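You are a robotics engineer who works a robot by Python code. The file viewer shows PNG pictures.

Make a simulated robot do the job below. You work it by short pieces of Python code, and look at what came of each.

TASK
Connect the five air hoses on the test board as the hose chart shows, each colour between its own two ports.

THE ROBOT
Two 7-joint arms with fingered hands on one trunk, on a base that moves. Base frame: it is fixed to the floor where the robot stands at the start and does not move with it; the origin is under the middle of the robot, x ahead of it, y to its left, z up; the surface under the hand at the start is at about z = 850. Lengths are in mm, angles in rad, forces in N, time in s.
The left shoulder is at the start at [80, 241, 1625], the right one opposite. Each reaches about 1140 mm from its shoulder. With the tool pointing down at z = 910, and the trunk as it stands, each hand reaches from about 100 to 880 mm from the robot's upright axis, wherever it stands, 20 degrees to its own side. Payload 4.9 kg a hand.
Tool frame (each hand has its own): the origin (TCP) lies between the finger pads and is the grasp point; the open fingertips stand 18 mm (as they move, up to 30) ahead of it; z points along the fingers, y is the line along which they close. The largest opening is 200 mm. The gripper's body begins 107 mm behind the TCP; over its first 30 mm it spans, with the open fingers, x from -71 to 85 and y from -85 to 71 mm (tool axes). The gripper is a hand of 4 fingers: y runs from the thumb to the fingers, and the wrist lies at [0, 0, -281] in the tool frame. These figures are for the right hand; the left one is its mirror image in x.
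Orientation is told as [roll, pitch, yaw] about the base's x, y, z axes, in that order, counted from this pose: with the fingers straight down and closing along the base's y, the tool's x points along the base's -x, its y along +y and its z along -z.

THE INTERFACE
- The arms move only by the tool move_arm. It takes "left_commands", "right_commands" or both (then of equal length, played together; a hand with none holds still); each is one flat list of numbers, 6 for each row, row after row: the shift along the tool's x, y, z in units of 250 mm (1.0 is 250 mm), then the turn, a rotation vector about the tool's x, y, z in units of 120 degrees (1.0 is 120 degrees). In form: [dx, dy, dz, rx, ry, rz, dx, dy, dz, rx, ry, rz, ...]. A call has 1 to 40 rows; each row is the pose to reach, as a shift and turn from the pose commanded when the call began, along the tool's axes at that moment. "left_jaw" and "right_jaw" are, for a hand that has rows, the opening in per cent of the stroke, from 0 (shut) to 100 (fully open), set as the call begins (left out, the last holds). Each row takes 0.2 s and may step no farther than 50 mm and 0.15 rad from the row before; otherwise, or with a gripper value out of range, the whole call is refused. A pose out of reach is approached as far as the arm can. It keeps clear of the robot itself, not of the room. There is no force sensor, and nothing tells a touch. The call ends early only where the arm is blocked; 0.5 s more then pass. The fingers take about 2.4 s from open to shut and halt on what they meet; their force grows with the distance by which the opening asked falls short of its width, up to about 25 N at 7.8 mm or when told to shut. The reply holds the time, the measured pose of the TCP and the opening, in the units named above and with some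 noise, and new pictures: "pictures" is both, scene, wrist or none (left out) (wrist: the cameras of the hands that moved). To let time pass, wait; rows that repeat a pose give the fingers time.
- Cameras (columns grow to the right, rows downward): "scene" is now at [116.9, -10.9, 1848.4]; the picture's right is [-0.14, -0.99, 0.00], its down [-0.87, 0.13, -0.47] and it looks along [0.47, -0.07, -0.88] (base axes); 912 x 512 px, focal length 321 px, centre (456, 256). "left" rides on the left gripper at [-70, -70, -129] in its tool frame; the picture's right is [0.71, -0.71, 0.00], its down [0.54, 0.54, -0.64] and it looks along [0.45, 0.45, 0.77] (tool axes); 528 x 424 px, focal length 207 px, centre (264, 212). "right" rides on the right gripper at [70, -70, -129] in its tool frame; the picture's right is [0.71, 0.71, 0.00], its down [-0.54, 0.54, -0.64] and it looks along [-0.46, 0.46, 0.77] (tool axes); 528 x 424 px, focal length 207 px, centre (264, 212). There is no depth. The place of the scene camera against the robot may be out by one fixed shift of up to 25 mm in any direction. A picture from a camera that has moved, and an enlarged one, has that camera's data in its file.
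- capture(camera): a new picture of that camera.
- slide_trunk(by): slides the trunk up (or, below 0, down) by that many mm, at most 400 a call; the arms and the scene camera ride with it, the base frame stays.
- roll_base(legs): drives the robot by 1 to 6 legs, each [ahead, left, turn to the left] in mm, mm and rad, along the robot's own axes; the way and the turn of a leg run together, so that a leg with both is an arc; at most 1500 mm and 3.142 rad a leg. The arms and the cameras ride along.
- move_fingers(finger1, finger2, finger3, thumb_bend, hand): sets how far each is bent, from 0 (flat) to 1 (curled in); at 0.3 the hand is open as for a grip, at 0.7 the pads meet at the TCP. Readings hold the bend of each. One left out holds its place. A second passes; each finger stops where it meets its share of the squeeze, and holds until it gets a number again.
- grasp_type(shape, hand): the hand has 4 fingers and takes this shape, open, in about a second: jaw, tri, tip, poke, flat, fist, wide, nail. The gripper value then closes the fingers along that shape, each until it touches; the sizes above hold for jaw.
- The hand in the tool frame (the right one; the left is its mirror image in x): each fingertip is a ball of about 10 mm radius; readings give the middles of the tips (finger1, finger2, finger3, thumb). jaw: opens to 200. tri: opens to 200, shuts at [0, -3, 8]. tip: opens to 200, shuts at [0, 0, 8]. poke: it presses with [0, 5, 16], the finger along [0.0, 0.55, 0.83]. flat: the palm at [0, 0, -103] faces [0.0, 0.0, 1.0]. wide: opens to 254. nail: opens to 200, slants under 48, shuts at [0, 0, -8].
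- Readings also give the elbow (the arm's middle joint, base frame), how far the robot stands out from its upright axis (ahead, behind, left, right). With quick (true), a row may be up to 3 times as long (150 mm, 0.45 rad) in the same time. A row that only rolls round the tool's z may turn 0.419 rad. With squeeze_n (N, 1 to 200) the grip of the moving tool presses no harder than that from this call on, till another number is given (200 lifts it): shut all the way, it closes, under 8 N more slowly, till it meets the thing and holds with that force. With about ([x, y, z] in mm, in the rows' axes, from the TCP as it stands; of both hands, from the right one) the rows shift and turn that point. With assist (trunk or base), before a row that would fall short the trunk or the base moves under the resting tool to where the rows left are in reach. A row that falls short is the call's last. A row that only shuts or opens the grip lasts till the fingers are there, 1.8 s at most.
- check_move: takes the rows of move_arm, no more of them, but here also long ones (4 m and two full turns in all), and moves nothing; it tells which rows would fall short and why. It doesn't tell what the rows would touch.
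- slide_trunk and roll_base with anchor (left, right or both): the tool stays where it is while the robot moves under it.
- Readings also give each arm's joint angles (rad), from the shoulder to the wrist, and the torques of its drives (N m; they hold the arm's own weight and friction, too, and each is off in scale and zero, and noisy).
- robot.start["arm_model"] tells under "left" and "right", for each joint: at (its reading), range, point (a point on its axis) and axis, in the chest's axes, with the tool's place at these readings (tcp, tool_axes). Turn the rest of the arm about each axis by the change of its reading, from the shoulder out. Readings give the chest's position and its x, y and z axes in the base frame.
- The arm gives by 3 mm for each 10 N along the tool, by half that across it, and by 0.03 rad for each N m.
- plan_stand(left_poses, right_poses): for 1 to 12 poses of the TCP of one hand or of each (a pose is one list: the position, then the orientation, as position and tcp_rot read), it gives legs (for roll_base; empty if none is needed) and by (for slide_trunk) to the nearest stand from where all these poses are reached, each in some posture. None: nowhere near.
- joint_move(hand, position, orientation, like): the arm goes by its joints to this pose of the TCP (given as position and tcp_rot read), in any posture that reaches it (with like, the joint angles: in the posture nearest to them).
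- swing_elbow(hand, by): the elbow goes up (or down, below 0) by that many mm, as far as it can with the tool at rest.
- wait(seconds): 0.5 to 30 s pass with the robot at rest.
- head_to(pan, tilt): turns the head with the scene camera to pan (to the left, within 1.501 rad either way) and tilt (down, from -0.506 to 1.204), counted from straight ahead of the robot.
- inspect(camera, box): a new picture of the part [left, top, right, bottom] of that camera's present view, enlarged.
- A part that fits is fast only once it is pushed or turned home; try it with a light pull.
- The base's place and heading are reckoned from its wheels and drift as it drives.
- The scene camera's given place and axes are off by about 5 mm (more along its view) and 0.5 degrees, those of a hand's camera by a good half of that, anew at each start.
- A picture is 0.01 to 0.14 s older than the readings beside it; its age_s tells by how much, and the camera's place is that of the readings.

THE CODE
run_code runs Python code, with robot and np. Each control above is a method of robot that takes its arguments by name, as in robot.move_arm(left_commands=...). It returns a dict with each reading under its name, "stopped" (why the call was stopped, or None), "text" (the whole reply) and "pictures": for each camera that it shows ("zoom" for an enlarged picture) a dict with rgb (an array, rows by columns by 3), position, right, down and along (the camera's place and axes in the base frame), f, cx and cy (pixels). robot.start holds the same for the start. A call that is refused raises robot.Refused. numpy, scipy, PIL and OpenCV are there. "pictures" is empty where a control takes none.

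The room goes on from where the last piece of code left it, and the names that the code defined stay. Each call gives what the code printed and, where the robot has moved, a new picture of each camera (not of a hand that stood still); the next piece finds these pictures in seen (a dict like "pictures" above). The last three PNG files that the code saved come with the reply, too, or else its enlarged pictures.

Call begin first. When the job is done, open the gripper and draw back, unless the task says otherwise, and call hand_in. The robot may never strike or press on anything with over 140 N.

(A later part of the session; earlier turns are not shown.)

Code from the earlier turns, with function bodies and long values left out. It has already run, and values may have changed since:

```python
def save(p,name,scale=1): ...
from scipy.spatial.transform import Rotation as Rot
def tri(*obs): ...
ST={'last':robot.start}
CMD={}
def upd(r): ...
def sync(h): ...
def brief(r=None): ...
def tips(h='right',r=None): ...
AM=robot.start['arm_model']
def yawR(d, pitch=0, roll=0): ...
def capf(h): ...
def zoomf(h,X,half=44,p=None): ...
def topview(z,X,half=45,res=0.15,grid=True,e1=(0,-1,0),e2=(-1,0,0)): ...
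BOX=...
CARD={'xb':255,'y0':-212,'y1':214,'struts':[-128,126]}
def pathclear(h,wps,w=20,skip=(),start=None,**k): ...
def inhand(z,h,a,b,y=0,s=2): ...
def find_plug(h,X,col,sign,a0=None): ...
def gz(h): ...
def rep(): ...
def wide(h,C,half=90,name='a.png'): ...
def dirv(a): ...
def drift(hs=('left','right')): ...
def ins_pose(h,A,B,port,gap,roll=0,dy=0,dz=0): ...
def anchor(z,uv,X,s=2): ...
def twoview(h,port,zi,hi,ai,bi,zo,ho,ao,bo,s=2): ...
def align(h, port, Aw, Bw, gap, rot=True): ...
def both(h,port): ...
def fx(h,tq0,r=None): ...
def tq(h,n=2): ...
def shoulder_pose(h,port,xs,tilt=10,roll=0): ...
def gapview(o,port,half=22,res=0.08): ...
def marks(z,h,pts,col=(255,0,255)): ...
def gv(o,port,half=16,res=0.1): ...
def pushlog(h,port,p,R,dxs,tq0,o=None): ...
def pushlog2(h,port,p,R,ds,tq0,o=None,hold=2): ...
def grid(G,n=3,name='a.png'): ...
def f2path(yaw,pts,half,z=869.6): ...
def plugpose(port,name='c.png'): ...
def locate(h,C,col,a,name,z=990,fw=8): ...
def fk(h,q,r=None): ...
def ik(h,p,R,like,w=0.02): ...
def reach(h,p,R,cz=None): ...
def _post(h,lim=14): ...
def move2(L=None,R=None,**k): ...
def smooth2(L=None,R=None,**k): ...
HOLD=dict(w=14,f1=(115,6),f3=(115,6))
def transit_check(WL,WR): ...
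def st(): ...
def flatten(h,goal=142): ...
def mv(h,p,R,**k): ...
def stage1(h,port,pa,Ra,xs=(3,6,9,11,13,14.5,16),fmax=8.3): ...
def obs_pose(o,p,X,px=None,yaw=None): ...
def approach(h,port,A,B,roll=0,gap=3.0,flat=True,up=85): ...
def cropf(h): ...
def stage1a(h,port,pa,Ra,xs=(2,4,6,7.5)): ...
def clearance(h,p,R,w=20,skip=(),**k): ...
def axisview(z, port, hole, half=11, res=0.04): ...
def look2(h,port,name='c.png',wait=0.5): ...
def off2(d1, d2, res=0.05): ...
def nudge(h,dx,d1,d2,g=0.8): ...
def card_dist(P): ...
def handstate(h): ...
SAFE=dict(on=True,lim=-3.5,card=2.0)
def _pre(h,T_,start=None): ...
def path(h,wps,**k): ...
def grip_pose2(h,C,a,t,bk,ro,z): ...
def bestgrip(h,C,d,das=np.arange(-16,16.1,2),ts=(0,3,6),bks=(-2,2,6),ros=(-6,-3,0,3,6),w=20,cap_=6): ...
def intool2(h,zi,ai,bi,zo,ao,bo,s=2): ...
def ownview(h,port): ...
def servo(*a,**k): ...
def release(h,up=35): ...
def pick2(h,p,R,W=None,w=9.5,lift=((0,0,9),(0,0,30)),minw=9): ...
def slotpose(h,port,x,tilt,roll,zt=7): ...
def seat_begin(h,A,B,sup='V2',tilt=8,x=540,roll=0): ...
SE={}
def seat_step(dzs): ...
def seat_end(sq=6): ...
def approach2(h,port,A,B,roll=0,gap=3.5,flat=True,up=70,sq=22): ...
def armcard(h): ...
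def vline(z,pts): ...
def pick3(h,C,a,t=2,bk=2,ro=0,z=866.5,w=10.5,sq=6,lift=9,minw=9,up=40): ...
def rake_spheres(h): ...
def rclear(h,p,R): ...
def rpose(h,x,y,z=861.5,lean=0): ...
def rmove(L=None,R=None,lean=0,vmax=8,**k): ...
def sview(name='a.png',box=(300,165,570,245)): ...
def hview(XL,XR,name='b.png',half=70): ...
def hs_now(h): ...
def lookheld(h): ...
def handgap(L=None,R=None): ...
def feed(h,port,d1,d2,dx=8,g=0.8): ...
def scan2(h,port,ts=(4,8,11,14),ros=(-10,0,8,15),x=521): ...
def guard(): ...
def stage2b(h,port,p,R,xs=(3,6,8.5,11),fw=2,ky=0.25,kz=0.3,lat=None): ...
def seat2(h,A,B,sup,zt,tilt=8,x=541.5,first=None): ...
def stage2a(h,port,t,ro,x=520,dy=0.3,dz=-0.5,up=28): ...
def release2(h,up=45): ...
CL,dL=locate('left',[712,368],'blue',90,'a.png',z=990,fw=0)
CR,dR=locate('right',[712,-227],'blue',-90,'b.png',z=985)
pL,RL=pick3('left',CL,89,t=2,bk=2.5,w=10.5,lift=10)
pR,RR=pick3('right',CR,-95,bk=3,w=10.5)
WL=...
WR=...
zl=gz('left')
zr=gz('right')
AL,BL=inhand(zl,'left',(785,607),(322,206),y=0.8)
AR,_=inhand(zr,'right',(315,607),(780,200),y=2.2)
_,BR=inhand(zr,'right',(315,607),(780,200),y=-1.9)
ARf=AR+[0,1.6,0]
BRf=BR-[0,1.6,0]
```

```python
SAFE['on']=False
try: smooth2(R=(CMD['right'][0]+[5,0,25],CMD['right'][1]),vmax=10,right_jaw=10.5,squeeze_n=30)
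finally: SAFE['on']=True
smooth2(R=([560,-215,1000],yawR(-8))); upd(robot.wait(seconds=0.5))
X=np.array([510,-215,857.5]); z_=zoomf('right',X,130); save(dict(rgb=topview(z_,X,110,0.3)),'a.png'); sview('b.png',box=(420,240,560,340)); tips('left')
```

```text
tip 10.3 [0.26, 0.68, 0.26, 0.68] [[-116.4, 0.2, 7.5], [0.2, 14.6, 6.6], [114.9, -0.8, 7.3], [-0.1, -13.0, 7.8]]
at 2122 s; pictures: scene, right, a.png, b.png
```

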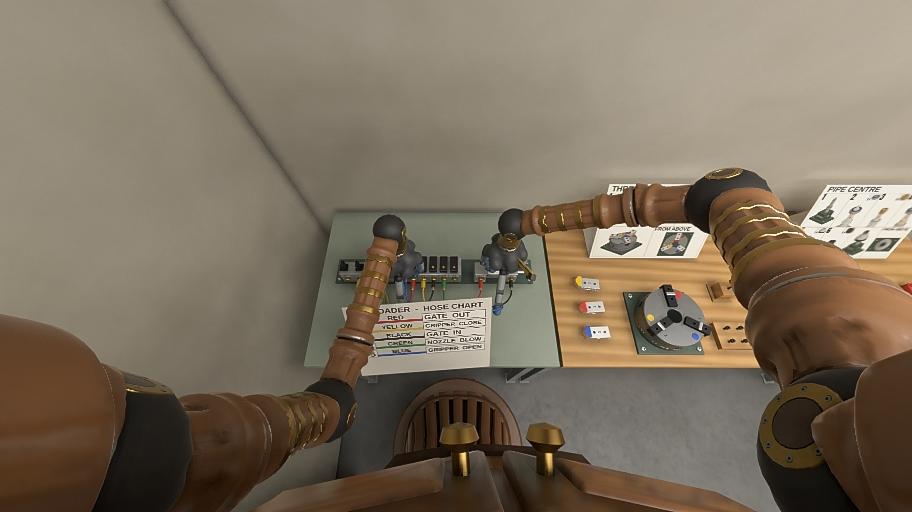

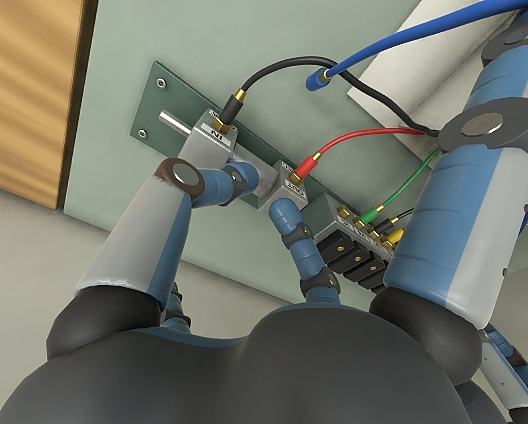

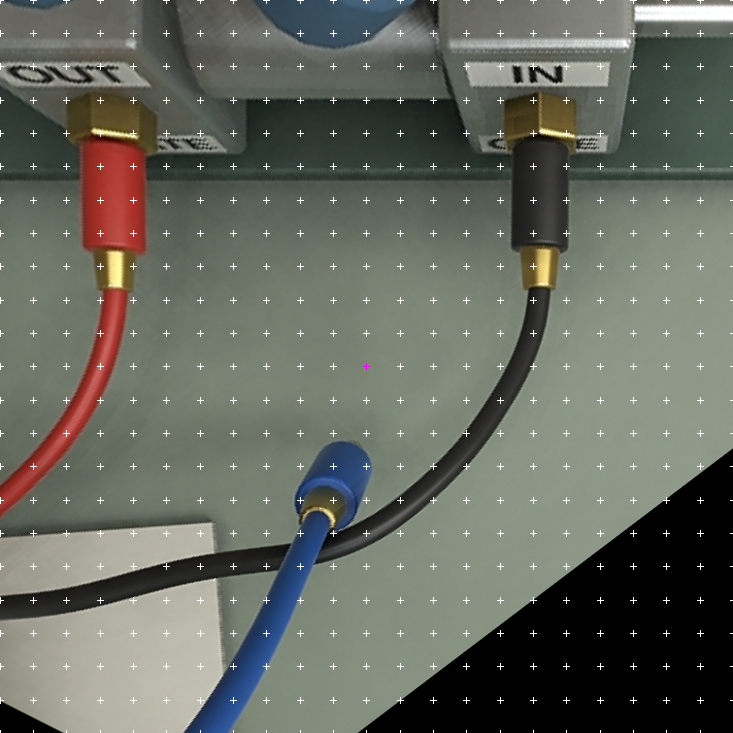

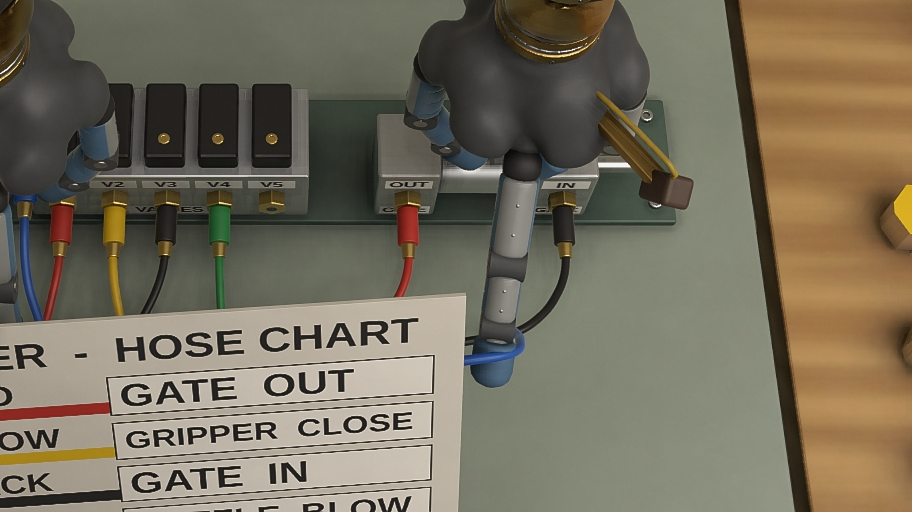

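```python
zl=gz('left'); save(zl,'b.png',2)
seat_begin('left',AL,BL,'V1',tilt=9,x=542); print(SE['p']); seat_step([-1,-3,-4.5,-6])
```

```text
mid [ 0.    0.3  10.93] x 542
left at [541.3  86.5 923.5] err [ 1.01 -0.7  -0.29] rerr [ 2. -1.  2.] elbow [95.3, 91.9, 1316.1] q [ 1.2  -0.17 -1.18  1.46 -0.16 -1.23 -1.58]
[540.29  87.2  921.79]
-1 [ 0.81 -0.8  -0.59] [-0.5 -0.8 -2.6]
tip 12.0 [0.12, 0.68, 0.13, 0.68] [[-134.8, -0.4, -5.5], [0.2, 14.6, 6.6], [135.1, -0.1, -5.3], [-0.2, -14.1, 8.9]]
-3 [-0.79 -0.2  -2.99] [-0.5  0.1 -4.5]
tip 12.2 [0.12, 0.68, 0.12, 0.68] [[-135.7, -0.5, -4.8], [0.2, 14.6, 6.6], [136.2, -0.1, -5.9], [0.5, -12.3, 8.1]]
-4.5 [ 1.41 -0.6  -3.89] [-0.1  1.2 -4.2]
tip 12.3 [0.12, 0.68, 0.12, 0.68] [[-135.7, -0.5, -4.8], [0.1, 15.9, 7.0], [136.2, -0.1, -5.9], [0.5, -12.3, 8.1]]
-6 [ 0.01 -1.6  -5.29] [ 0.   1.6 -5. ]
tip 12.3 [0.12, 0.67, 0.12, 0.68] [[-135.7, -0.5, -4.8], [0.2, 17.0, 8.0], [136.2, -0.1, -5.9], [0.5, -12.3, 8.1]]
at 2133 s; pictures: scene, left, b.png, a.png
```

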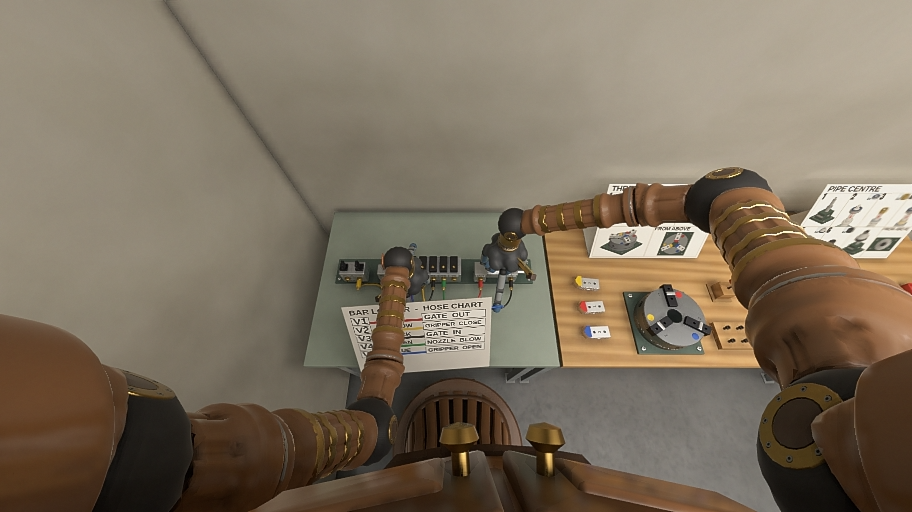

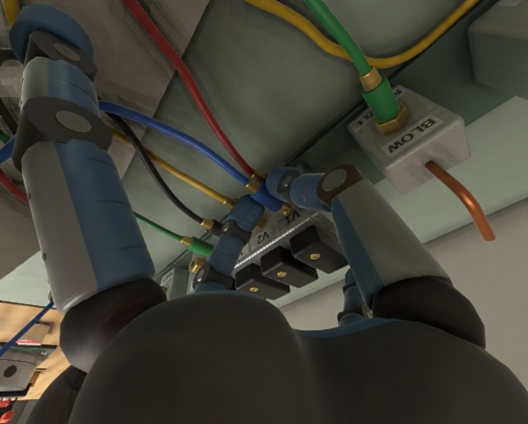

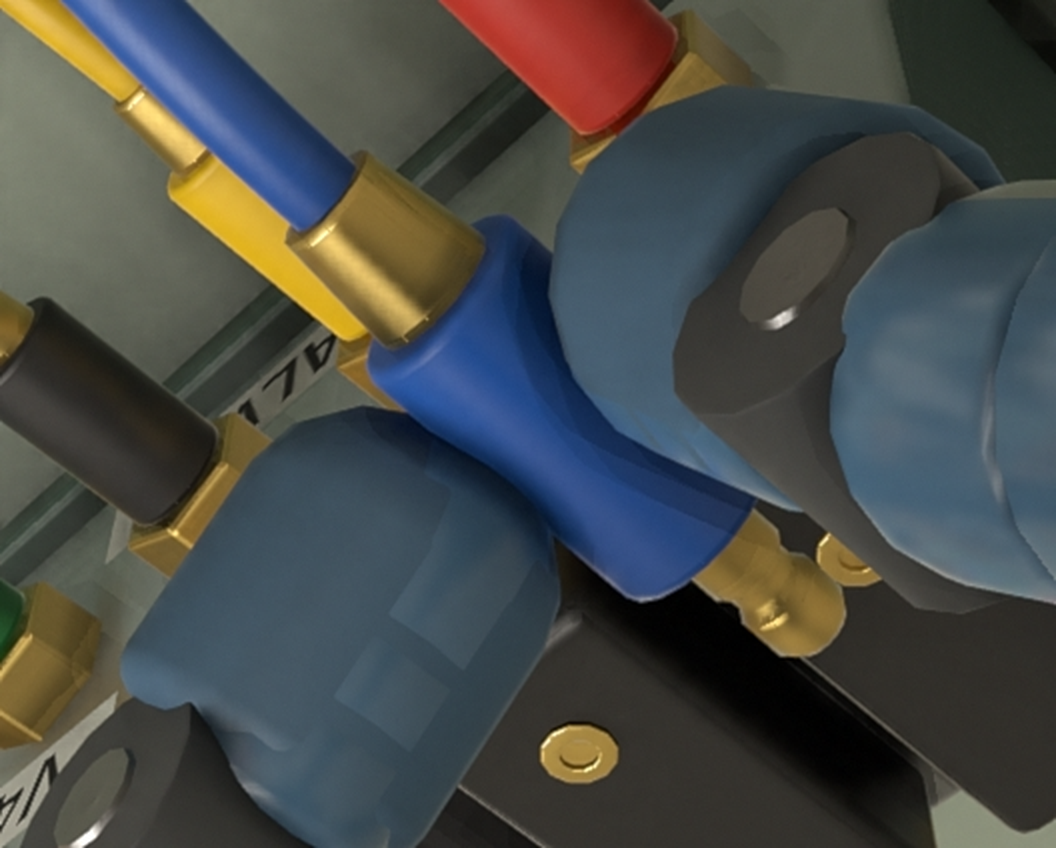

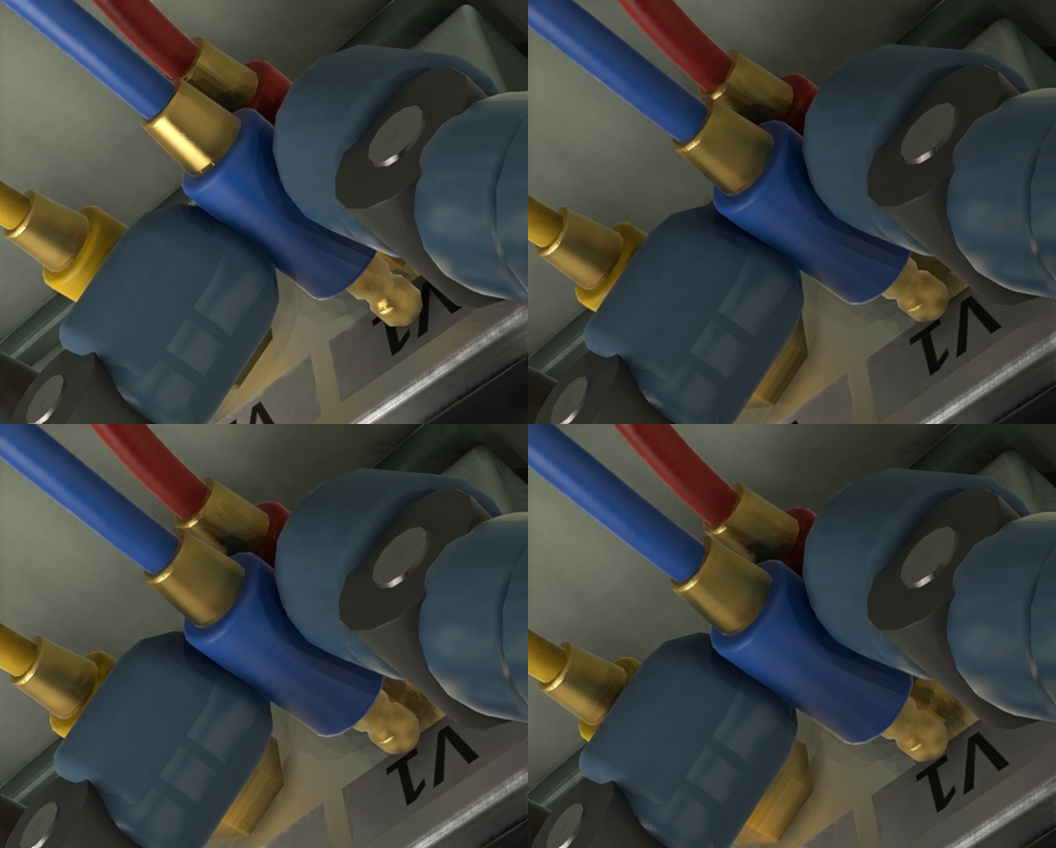

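```python
seat_step([-6.8])
h='left'; p,R=SE['p'],SE['R']; SAFE['on']=False
try: z0=CMD[h][0]; path(h,[(z0+[0,0,0.5],R),(z0+[0,0,3],R),(p+[0,0,32],R)],step=7,squeeze_n=8,hold=1,verbose=False)
finally: SAFE['on']=True
po,Ro=obs_pose('left',[570,60,1005],np.array([490,-210,900.]),px=(195,170)); print(np.degrees(Rot.from_matrix(Ro@yawR(-180).T).as_rotvec()),pathclear('left',[(po,Ro)],**HOLD))
smooth2(L=(po,Ro),vmax=12,wmax=0.06); upd(robot.wait(seconds=0.5)); tips('left')
z1=zoomf('left',np.array([470,-210,920.]),110); save(z1,'a.png',2); z2=zoomf('right',np.array([470,-210,900.]),160); save(z2,'b.png',2); save(gz('left'),'c.png')
```

```text
-6.8 [-0.29 -0.9  -6.29] [-0.1  1.9 -3.2]
tip 12.3 [0.12, 0.67, 0.12, 0.68] [[-135.7, -0.5, -4.8], [0.2, 17.0, 8.0], [136.2, -0.1, -5.9], [0.5, -12.3, 8.1]]
[-32.84   6.59  -8.1 ] [(15.4, 'coil', 'f3'), (26.8, 'man', 'th'), (32.3, 'plugV1', 'f2'), (33.1, 'plugV2', 'f2')]
tip 11.6 [0.26, 0.68, 0.26, 0.68] [[-115.8, -0.3, 5.7], [-0.6, 14.9, 5.8], [116.1, -0.2, 5.9], [-0.1, -13.8, 7.8]]
at 2141 s; pictures: scene, left, a.png, b.png, c.png
```

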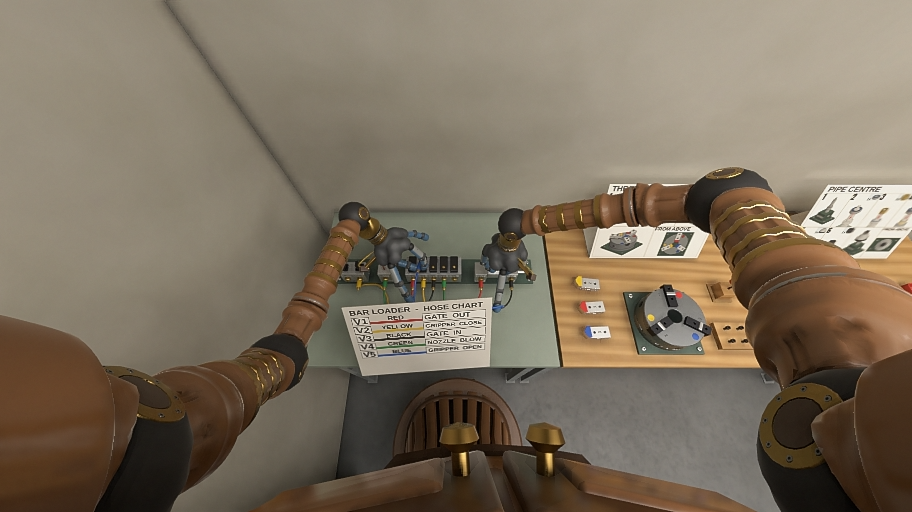

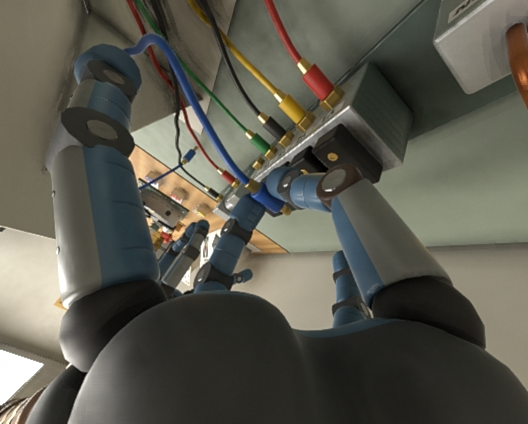

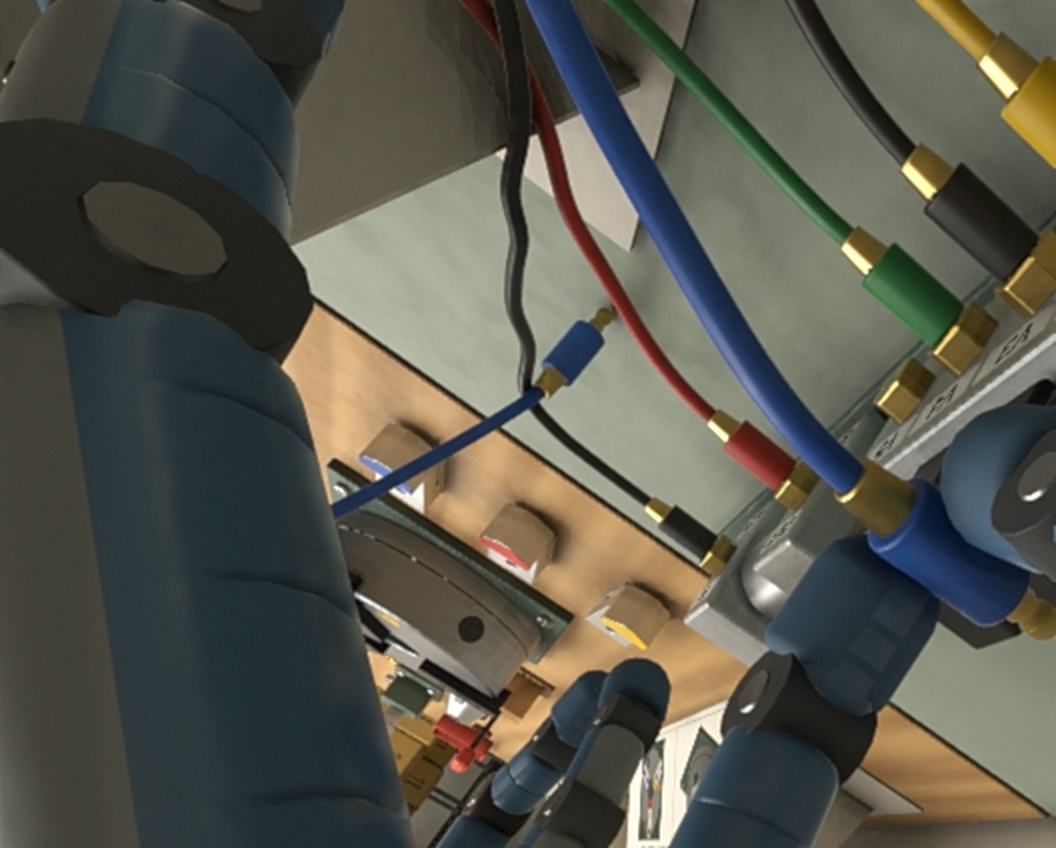

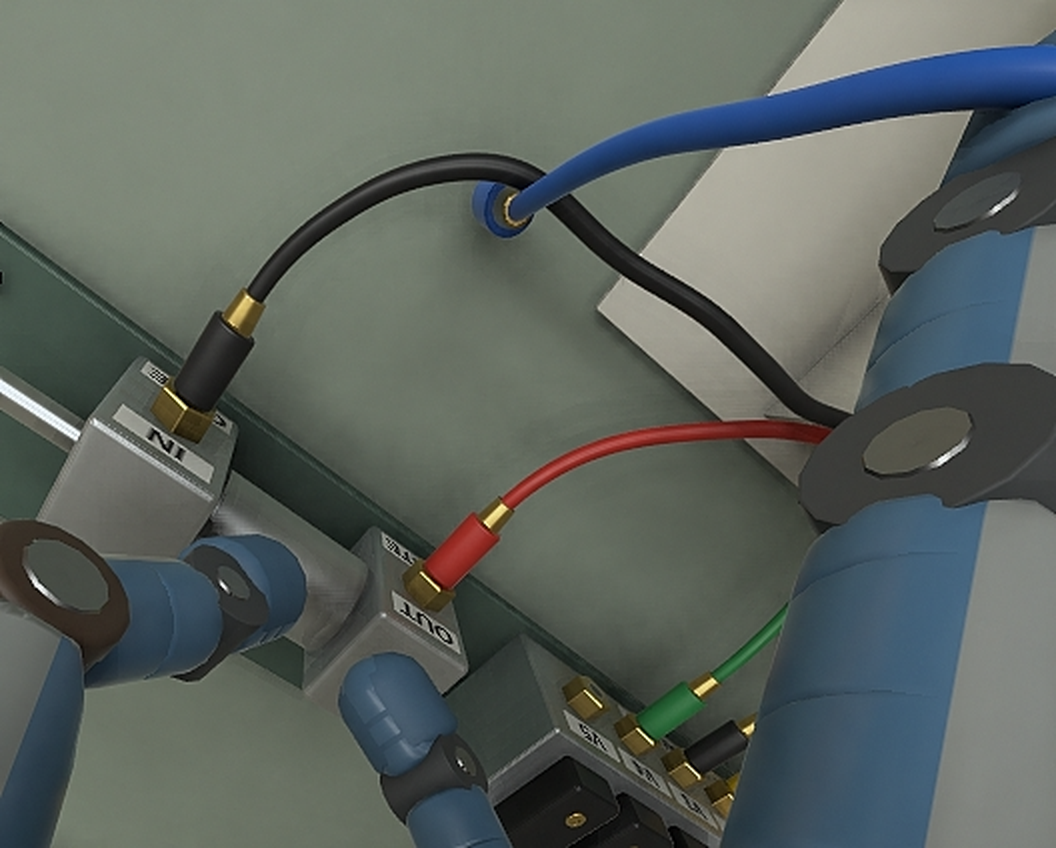

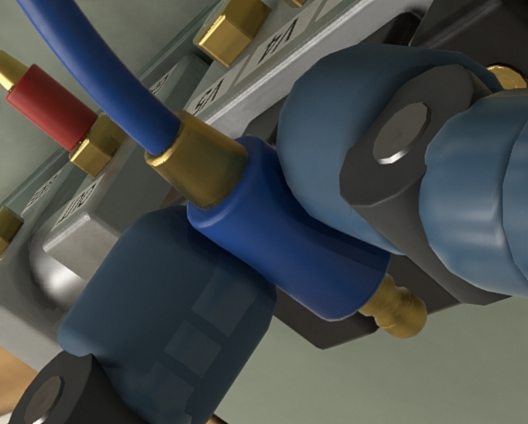

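```python
print(tri((z1,548/2,383/2),(z2,512/2,208/2)), tri((z1,590/2,338/2),(z2,495/2,208/2)))
smooth2(R=([560,-225,1062],yawR(-8,pitch=4)),vmax=8); smooth2(R=([555,-345,1062],yawR(-8,pitch=4)),vmax=8); upd(robot.wait(seconds=1.5))
z1=zoomf('left',np.array([450,-310,950.]),110); save(z1,'a.png',2); sview('b.png',box=(440,240,580,340))
```

```text
(array([ 463.58, -222.47,  895.14]), [0.3, 0.3]) (array([ 464.86, -220.4 ,  866.81]), [0.2, 0.2])
at 2154 s; pictures: scene, right, a.png, b.png
```

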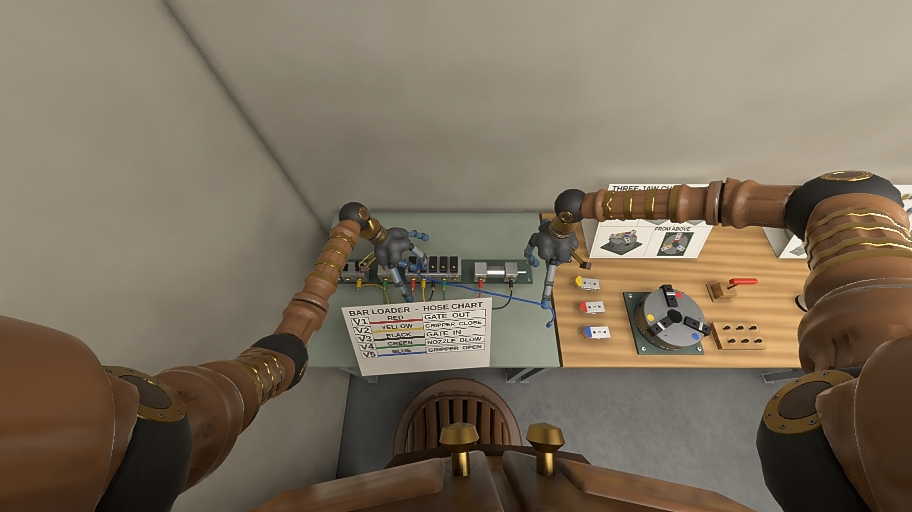

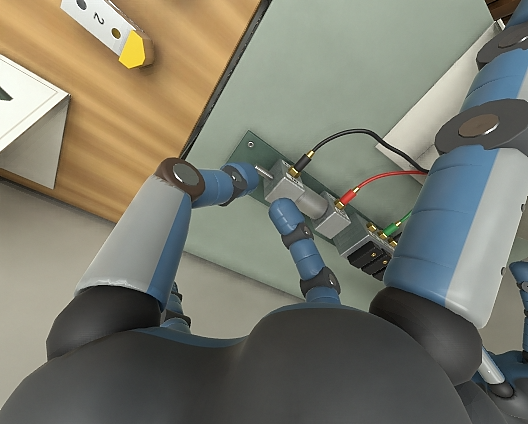

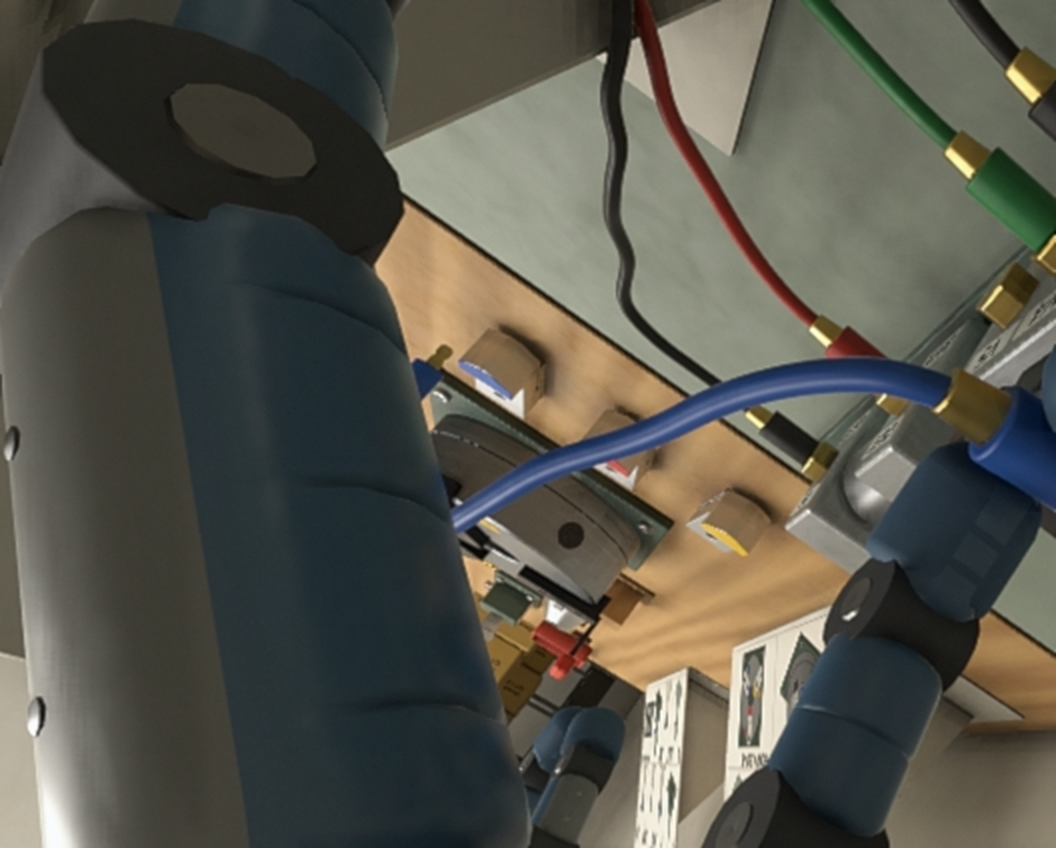

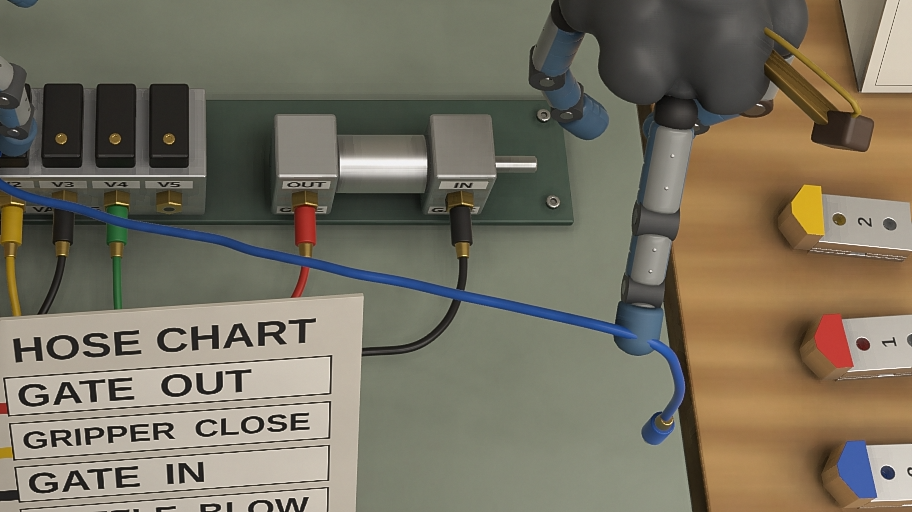

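```python
Rq=yawR(-8,pitch=4)
smooth2(R=([580,-335,1000],Rq),vmax=7); upd(robot.wait(seconds=0.5)); sview('a.png',box=(440,240,580,340))
print(pathclear('right',[([575,-270,945],Rq)]))
smooth2(R=([575,-285,950],Rq),vmax=7); upd(robot.wait(seconds=0.5)); sview('b.png',box=(440,240,580,340)); tips('left')
```

```text
[(-0.7, 'cylI', 'f2'), (15.0, 'barrel', 'f2'), (21.3, 'hexIN', 'f2'), (26.7, 'plugIN', 'f2')]
tip 11.7 [0.26, 0.68, 0.27, 0.68] [[-115.0, -0.7, 5.8], [0.6, 14.9, 7.1], [114.6, -0.2, 5.5], [-0.3, -13.7, 7.6]]
at 2168 s; pictures: scene, right, a.png, b.png
```

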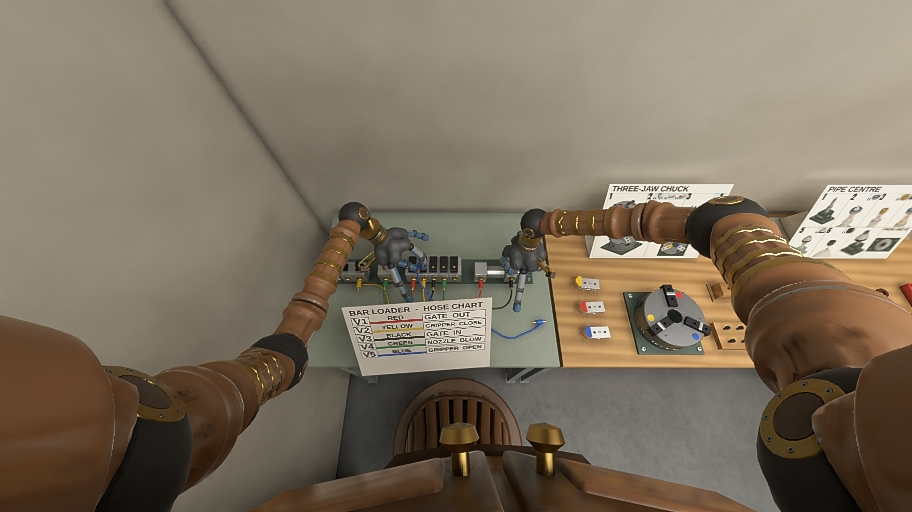

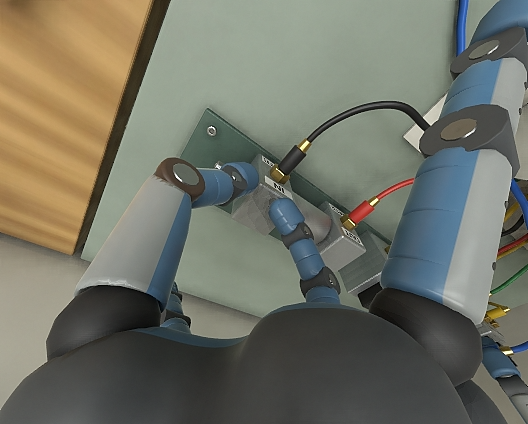

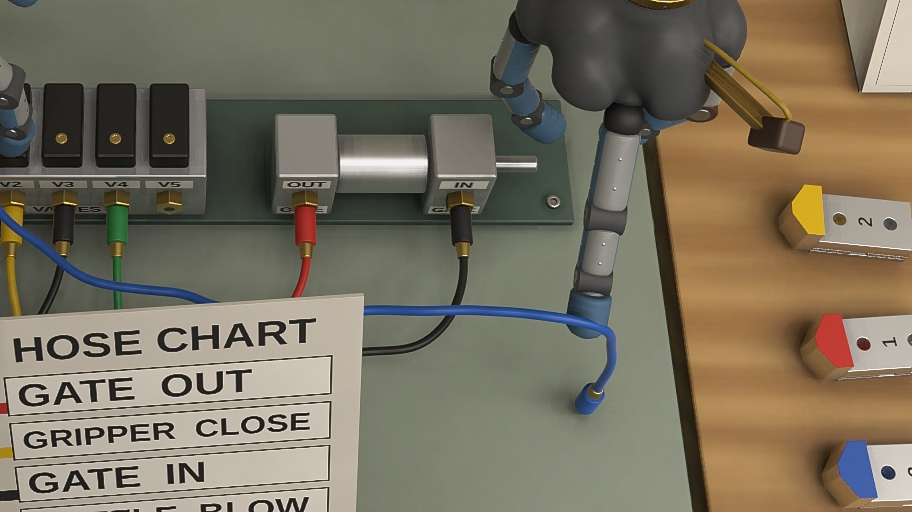

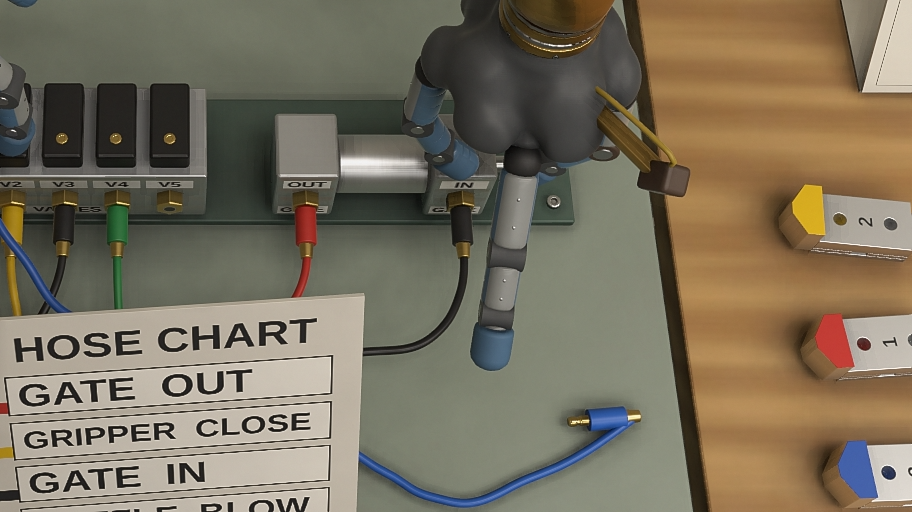

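```python
smooth2(R=([560,-300,990],yawR(-5)),vmax=12); print(pathclear('right',[([410,-335,990],yawR(0))]))
move2(R=([415,-335,990],yawR(0))); upd(robot.wait(seconds=0.7))
X=np.array([385,-330,856.]); z_=zoomf('right',X,130); save(dict(rgb=topview(z_,X,100,0.25)),'a.png')
C,d,im=find_plug('right',[395,-345],'blue',1,a0=90); save(dict(rgb=im),'b.png'); print([ (r_) for r_ in AM['right']['range']])
```

```text
[(45.8, 'cylI', 'f2'), (65.6, 'hexIN', 'f2'), (67.7, 'plugIN', 'f2'), (70.2, 'barrel', 'f2')]
right at [ 414.2 -333.8  990.9] err [-0.8  1.2  0.9] rerr [ 0.  0. -3.] elbow [310.9, -634.5, 1537.5] q [ 1.    1.12 -2.49  1.84  0.73 -0.95 -0.23]
right blue centre [ 412.88 -360.62  857.5 ] dir 127.5 score 0.42
[[-1.8675, 1.8675], [-1.15192, 2.16421], [-2.56563, 2.56563], [0.03491, 2.56563], [-2.86234, 2.86234], [-2.00713, 2.00713], [-3.00197, 3.00197]]
at 2172 s; pictures: scene, right, a.png, b.png
```

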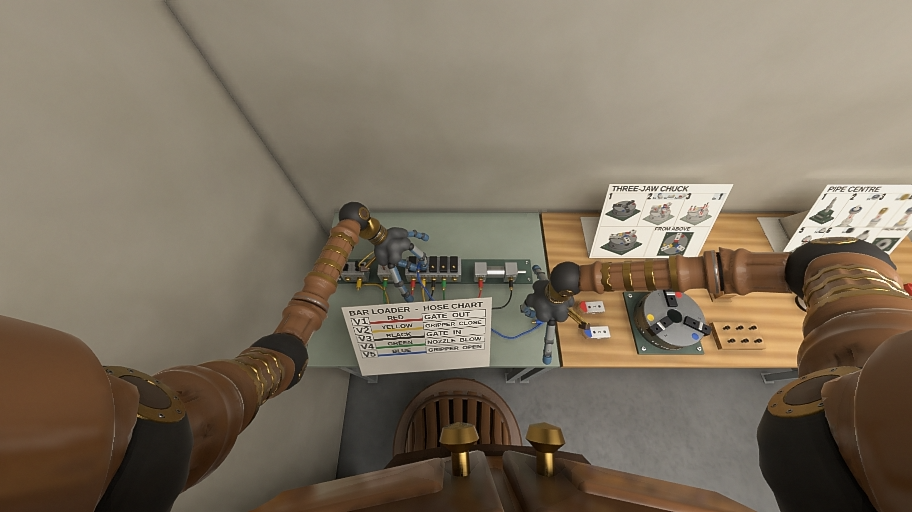

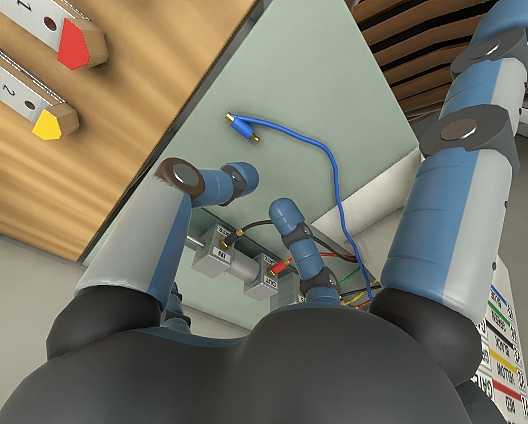

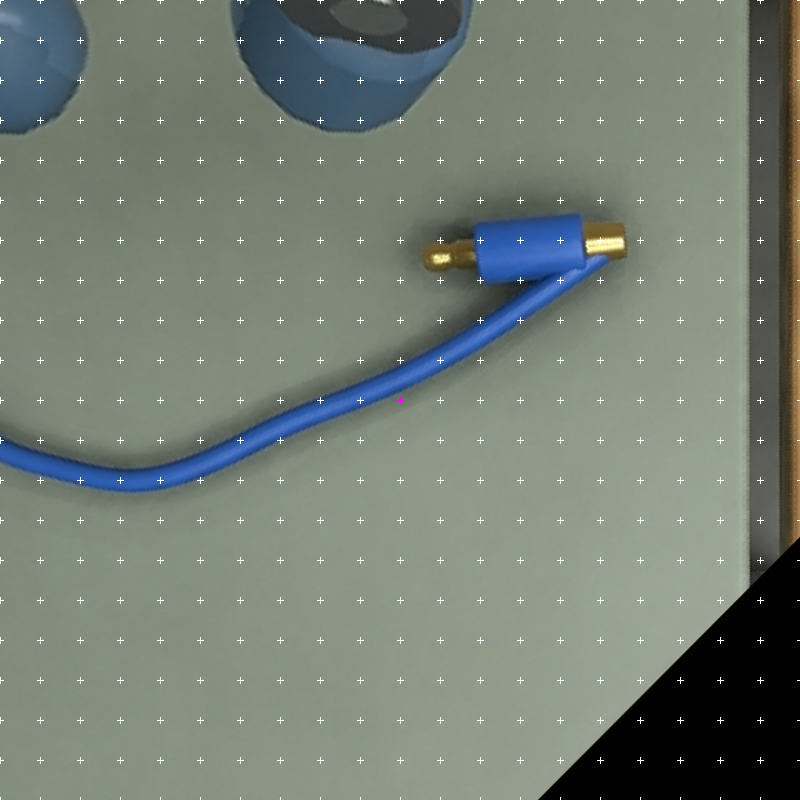

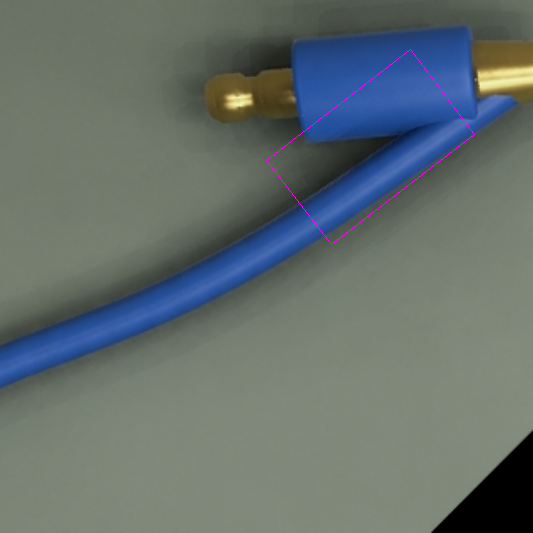

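```python
from PIL import Image
ps={}
for c in ['scene','right','left']:
    r=robot.capture(camera=c)
    ps[c]=r['pictures'][c]
    Image.fromarray(ps[c]['rgb']).resize((ps[c]['rgb'].shape[1]*2,ps[c]['rgb'].shape[0]*2),Image.LANCZOS).save(f'/tmp/now_{c}.png')
print(r['text'][:1500])
print(BOX); print(CARD); print(SAFE, HOLD)
```

```text
taken
{'plate': (570, 667, -355, 380, 800, 858), 'grip': (574, 623, 259, 348, 850, 927), 'jaws': (585, 612, 266, 342, 920, 971), 'noz': (574, 620, 165, 211, 850, 927), 'tube': (587, 600, 184, 192, 920, 968), 'man': (574, 643, -88, 113, 850, 927), 'coil': (578, 636, -78, 103, 920, 948), 'cylO': (574, 623, -180, -134, 850, 927), 'cylI': (574, 623, -290, -244, 850, 927), 'rod': (592, 604, -322, -290, 890, 902), 'table': (270, 888, -2000, 440, 700, 850), 'backwall': (893, 1200, -2000, 2000, 0, 3000), 'leftwall': (-500, 1200, 537, 900, 0, 3000), 'chuckjaws': (380, 620, -640, -500, 850, 885), 'sign2': (660, 900, -1000, -585, 850, 1125), 'hexOPEN': (562, 574, np.float64(315.1767431630768), np.float64(335.1767431630768), 886, 906), 'hexCLOSE': (562, 574, np.float64(271.26024030773044), np.float64(291.26024030773044), 886, 906), 'hexBLOW': (562, 574, np.float64(178.07853107867098), np.float64(198.07853107867098), 886, 906), 'hexV1': (562, 574, np.float64(76.90407923630843), np.float64(96.90407923630843), 886, 906), 'hexV2': (562, 574, np.float64(39.91107471943806), np.float64(59.91107471943806), 886, 906), 'hexV3': (562, 574, np.float64(2.874918222881533), np.float64(22.874918222881533), 886, 906), 'hexV4': (562, 574, np.float64(-34.14071376863383), np.float64(-14.140713768633834), 886, 906), 'hexV5': (562, 574, np.float64(-71.12359087639854), np.float64(-51.12359087639853), 886, 906), 'hexOUT': (562, 574, np.float64(-167.08861606327102), np.float64(-147.08861606327102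), 886, 906), 'hexIN': (562, 574, np.float64(-277.0936001362517), np.float64(-257.0936001362517), 886, 906), 'plugV2': (525, 562, 42, 58, 888, 904), 'plugCLOSE': (525, 562, 273.5, 289, 888, 904), 'plugOUT': (525, 562, -165, -149, 888, 904), 'plugV1': (525, 562, 79, 95, 888, 904), 'plugV3': (525, 562, 5, 21, 888, 904), 'plugIN': (525, 562, -275, -259, 888, 904), 'tube2': (592, 640, 184, 192, 958, 979), 'plugV4': (525, 562, -32, -16, 888, 904), 'plugBLOW': (525, 562, 180, 196, 888, 904)}
{'xb': 255, 'y0': -212, 'y1': 214, 'struts': [-121, 131], 'o': array([ 464., -165.]), 'yaw': 4.3}
{'on': True, 'lim': -3.5, 'card': 2} {'w': 14, 'f1': (115, 6), 'f3': (115, 6)}
at 2172 s; pictures: now_scene.png, now_right.png, now_left.png
```

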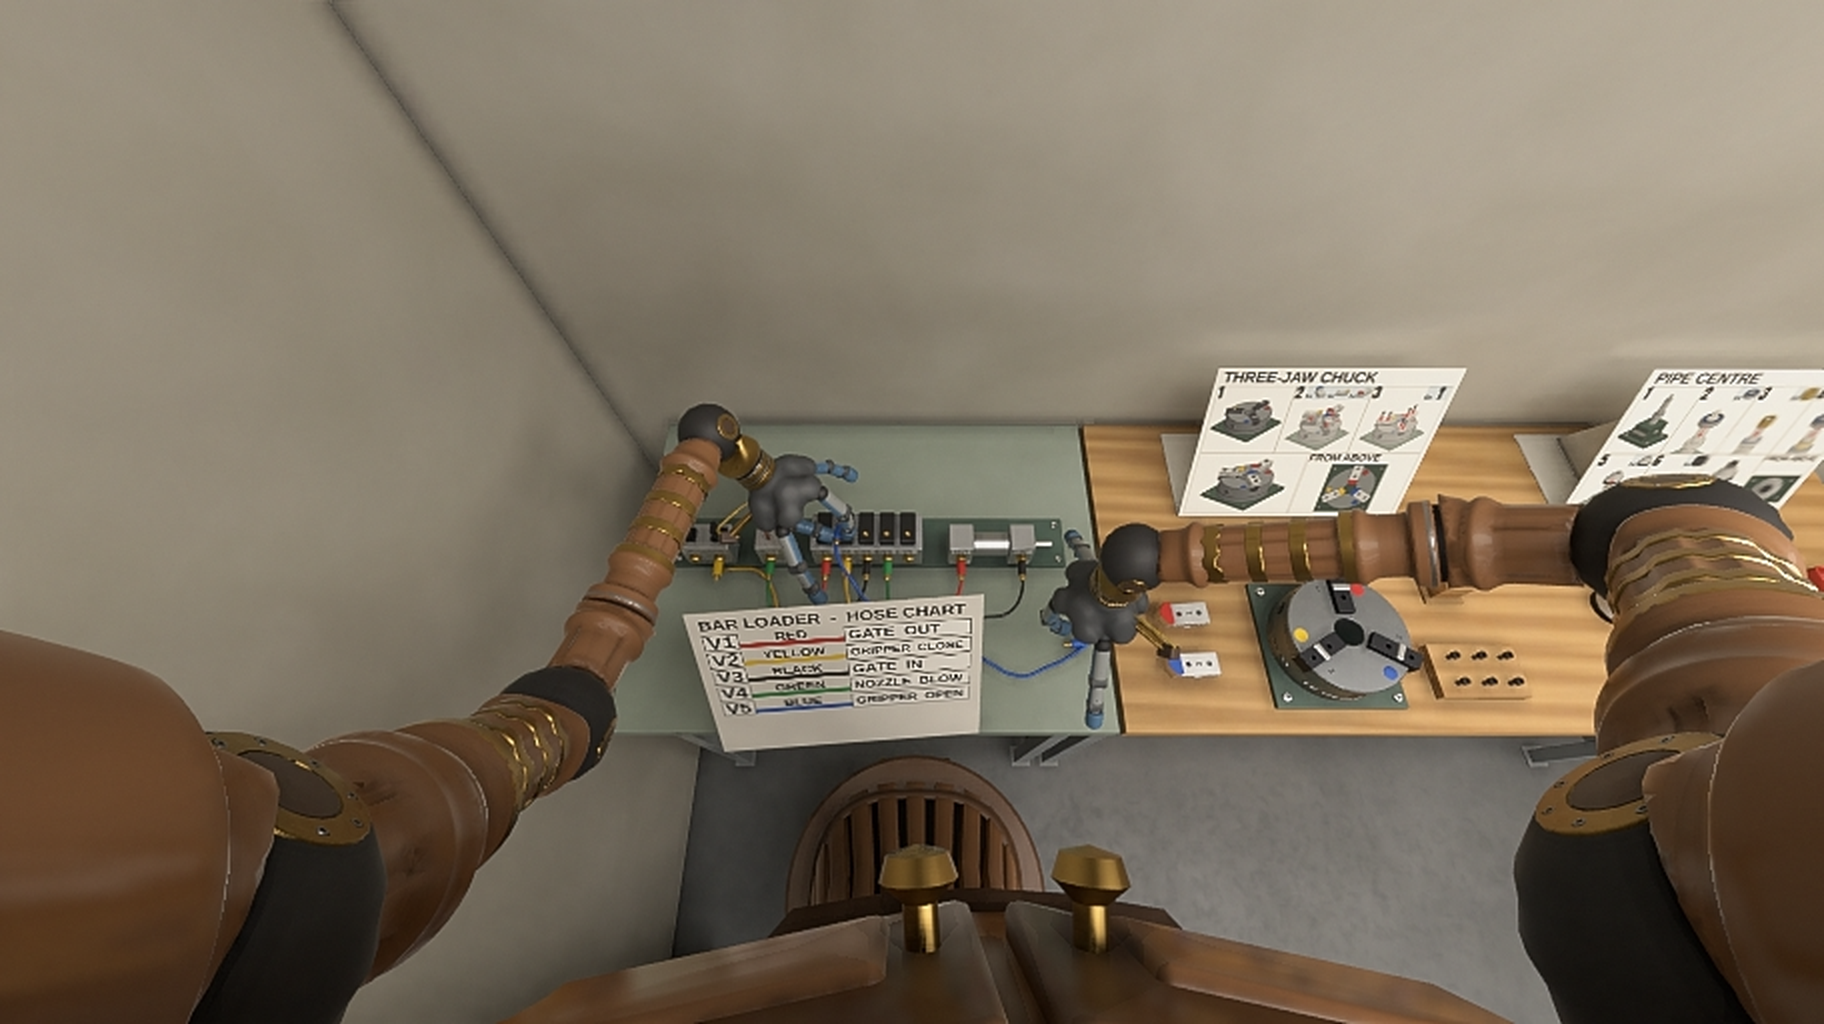

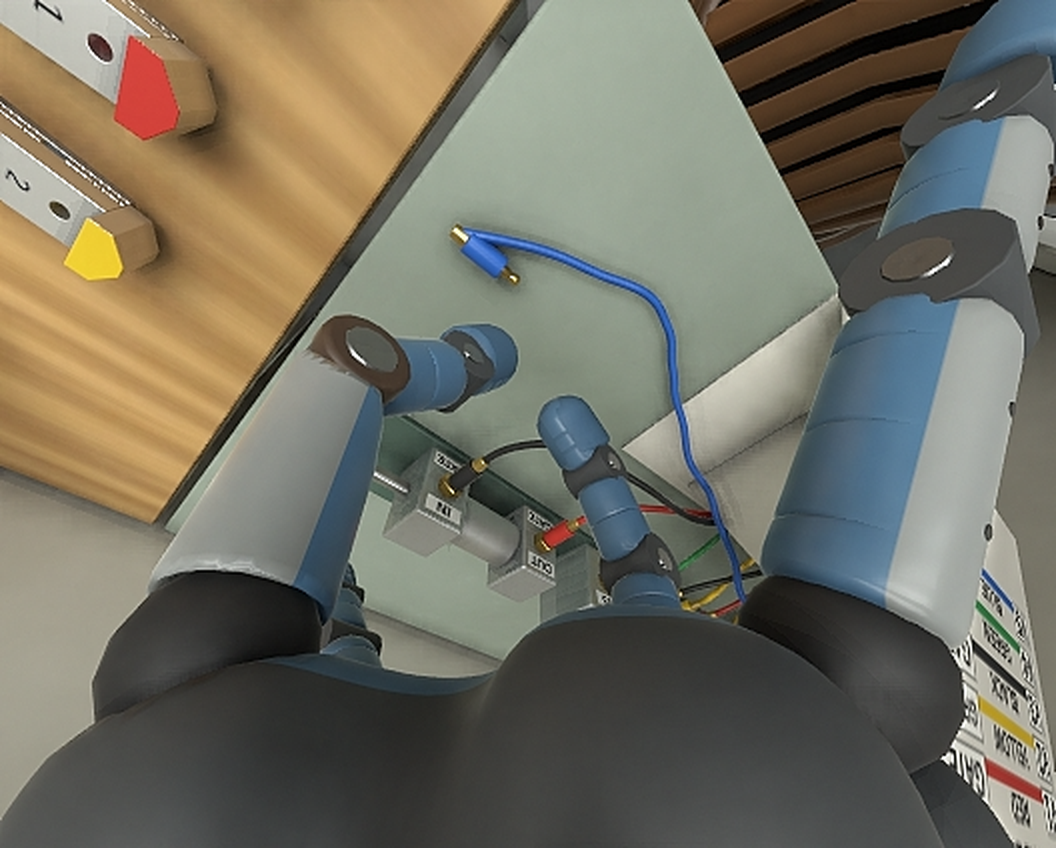

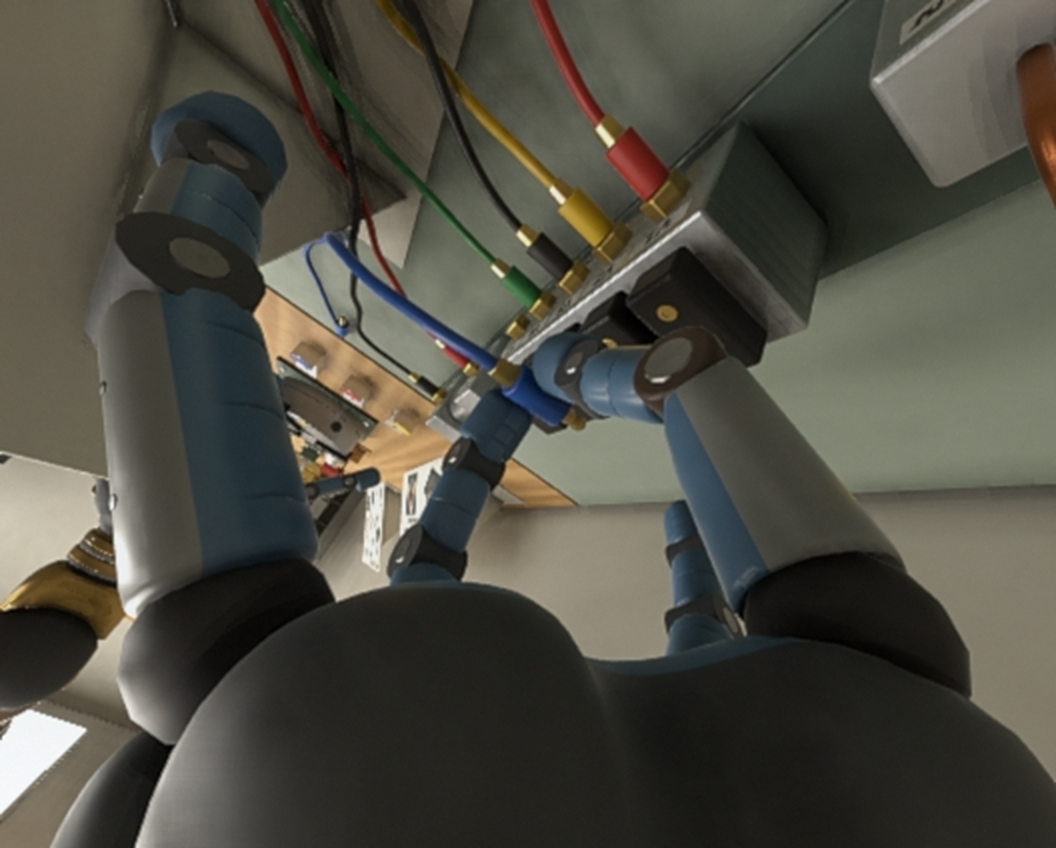

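```python
print(CMD)
z_=zoomf('right',np.array([400,-330,856.]),130); save(dict(rgb=topview(z_,np.array([400,-330,853.]),110,0.25)),'a.png')
```

```text
{'left': (array([ 570.,   60., 1005.]), array([[ 0.98, -0.1 , -0.15],
       [-0.17, -0.83, -0.53],
       [-0.07,  0.55, -0.83]])), 'right': (array([ 415., -335.,  990.]), array([[-1.,  0.,  0.],
       [ 0.,  1.,  0.],
       [ 0.,  0., -1.]]))}
at 2172 s; pictures: a.png
```

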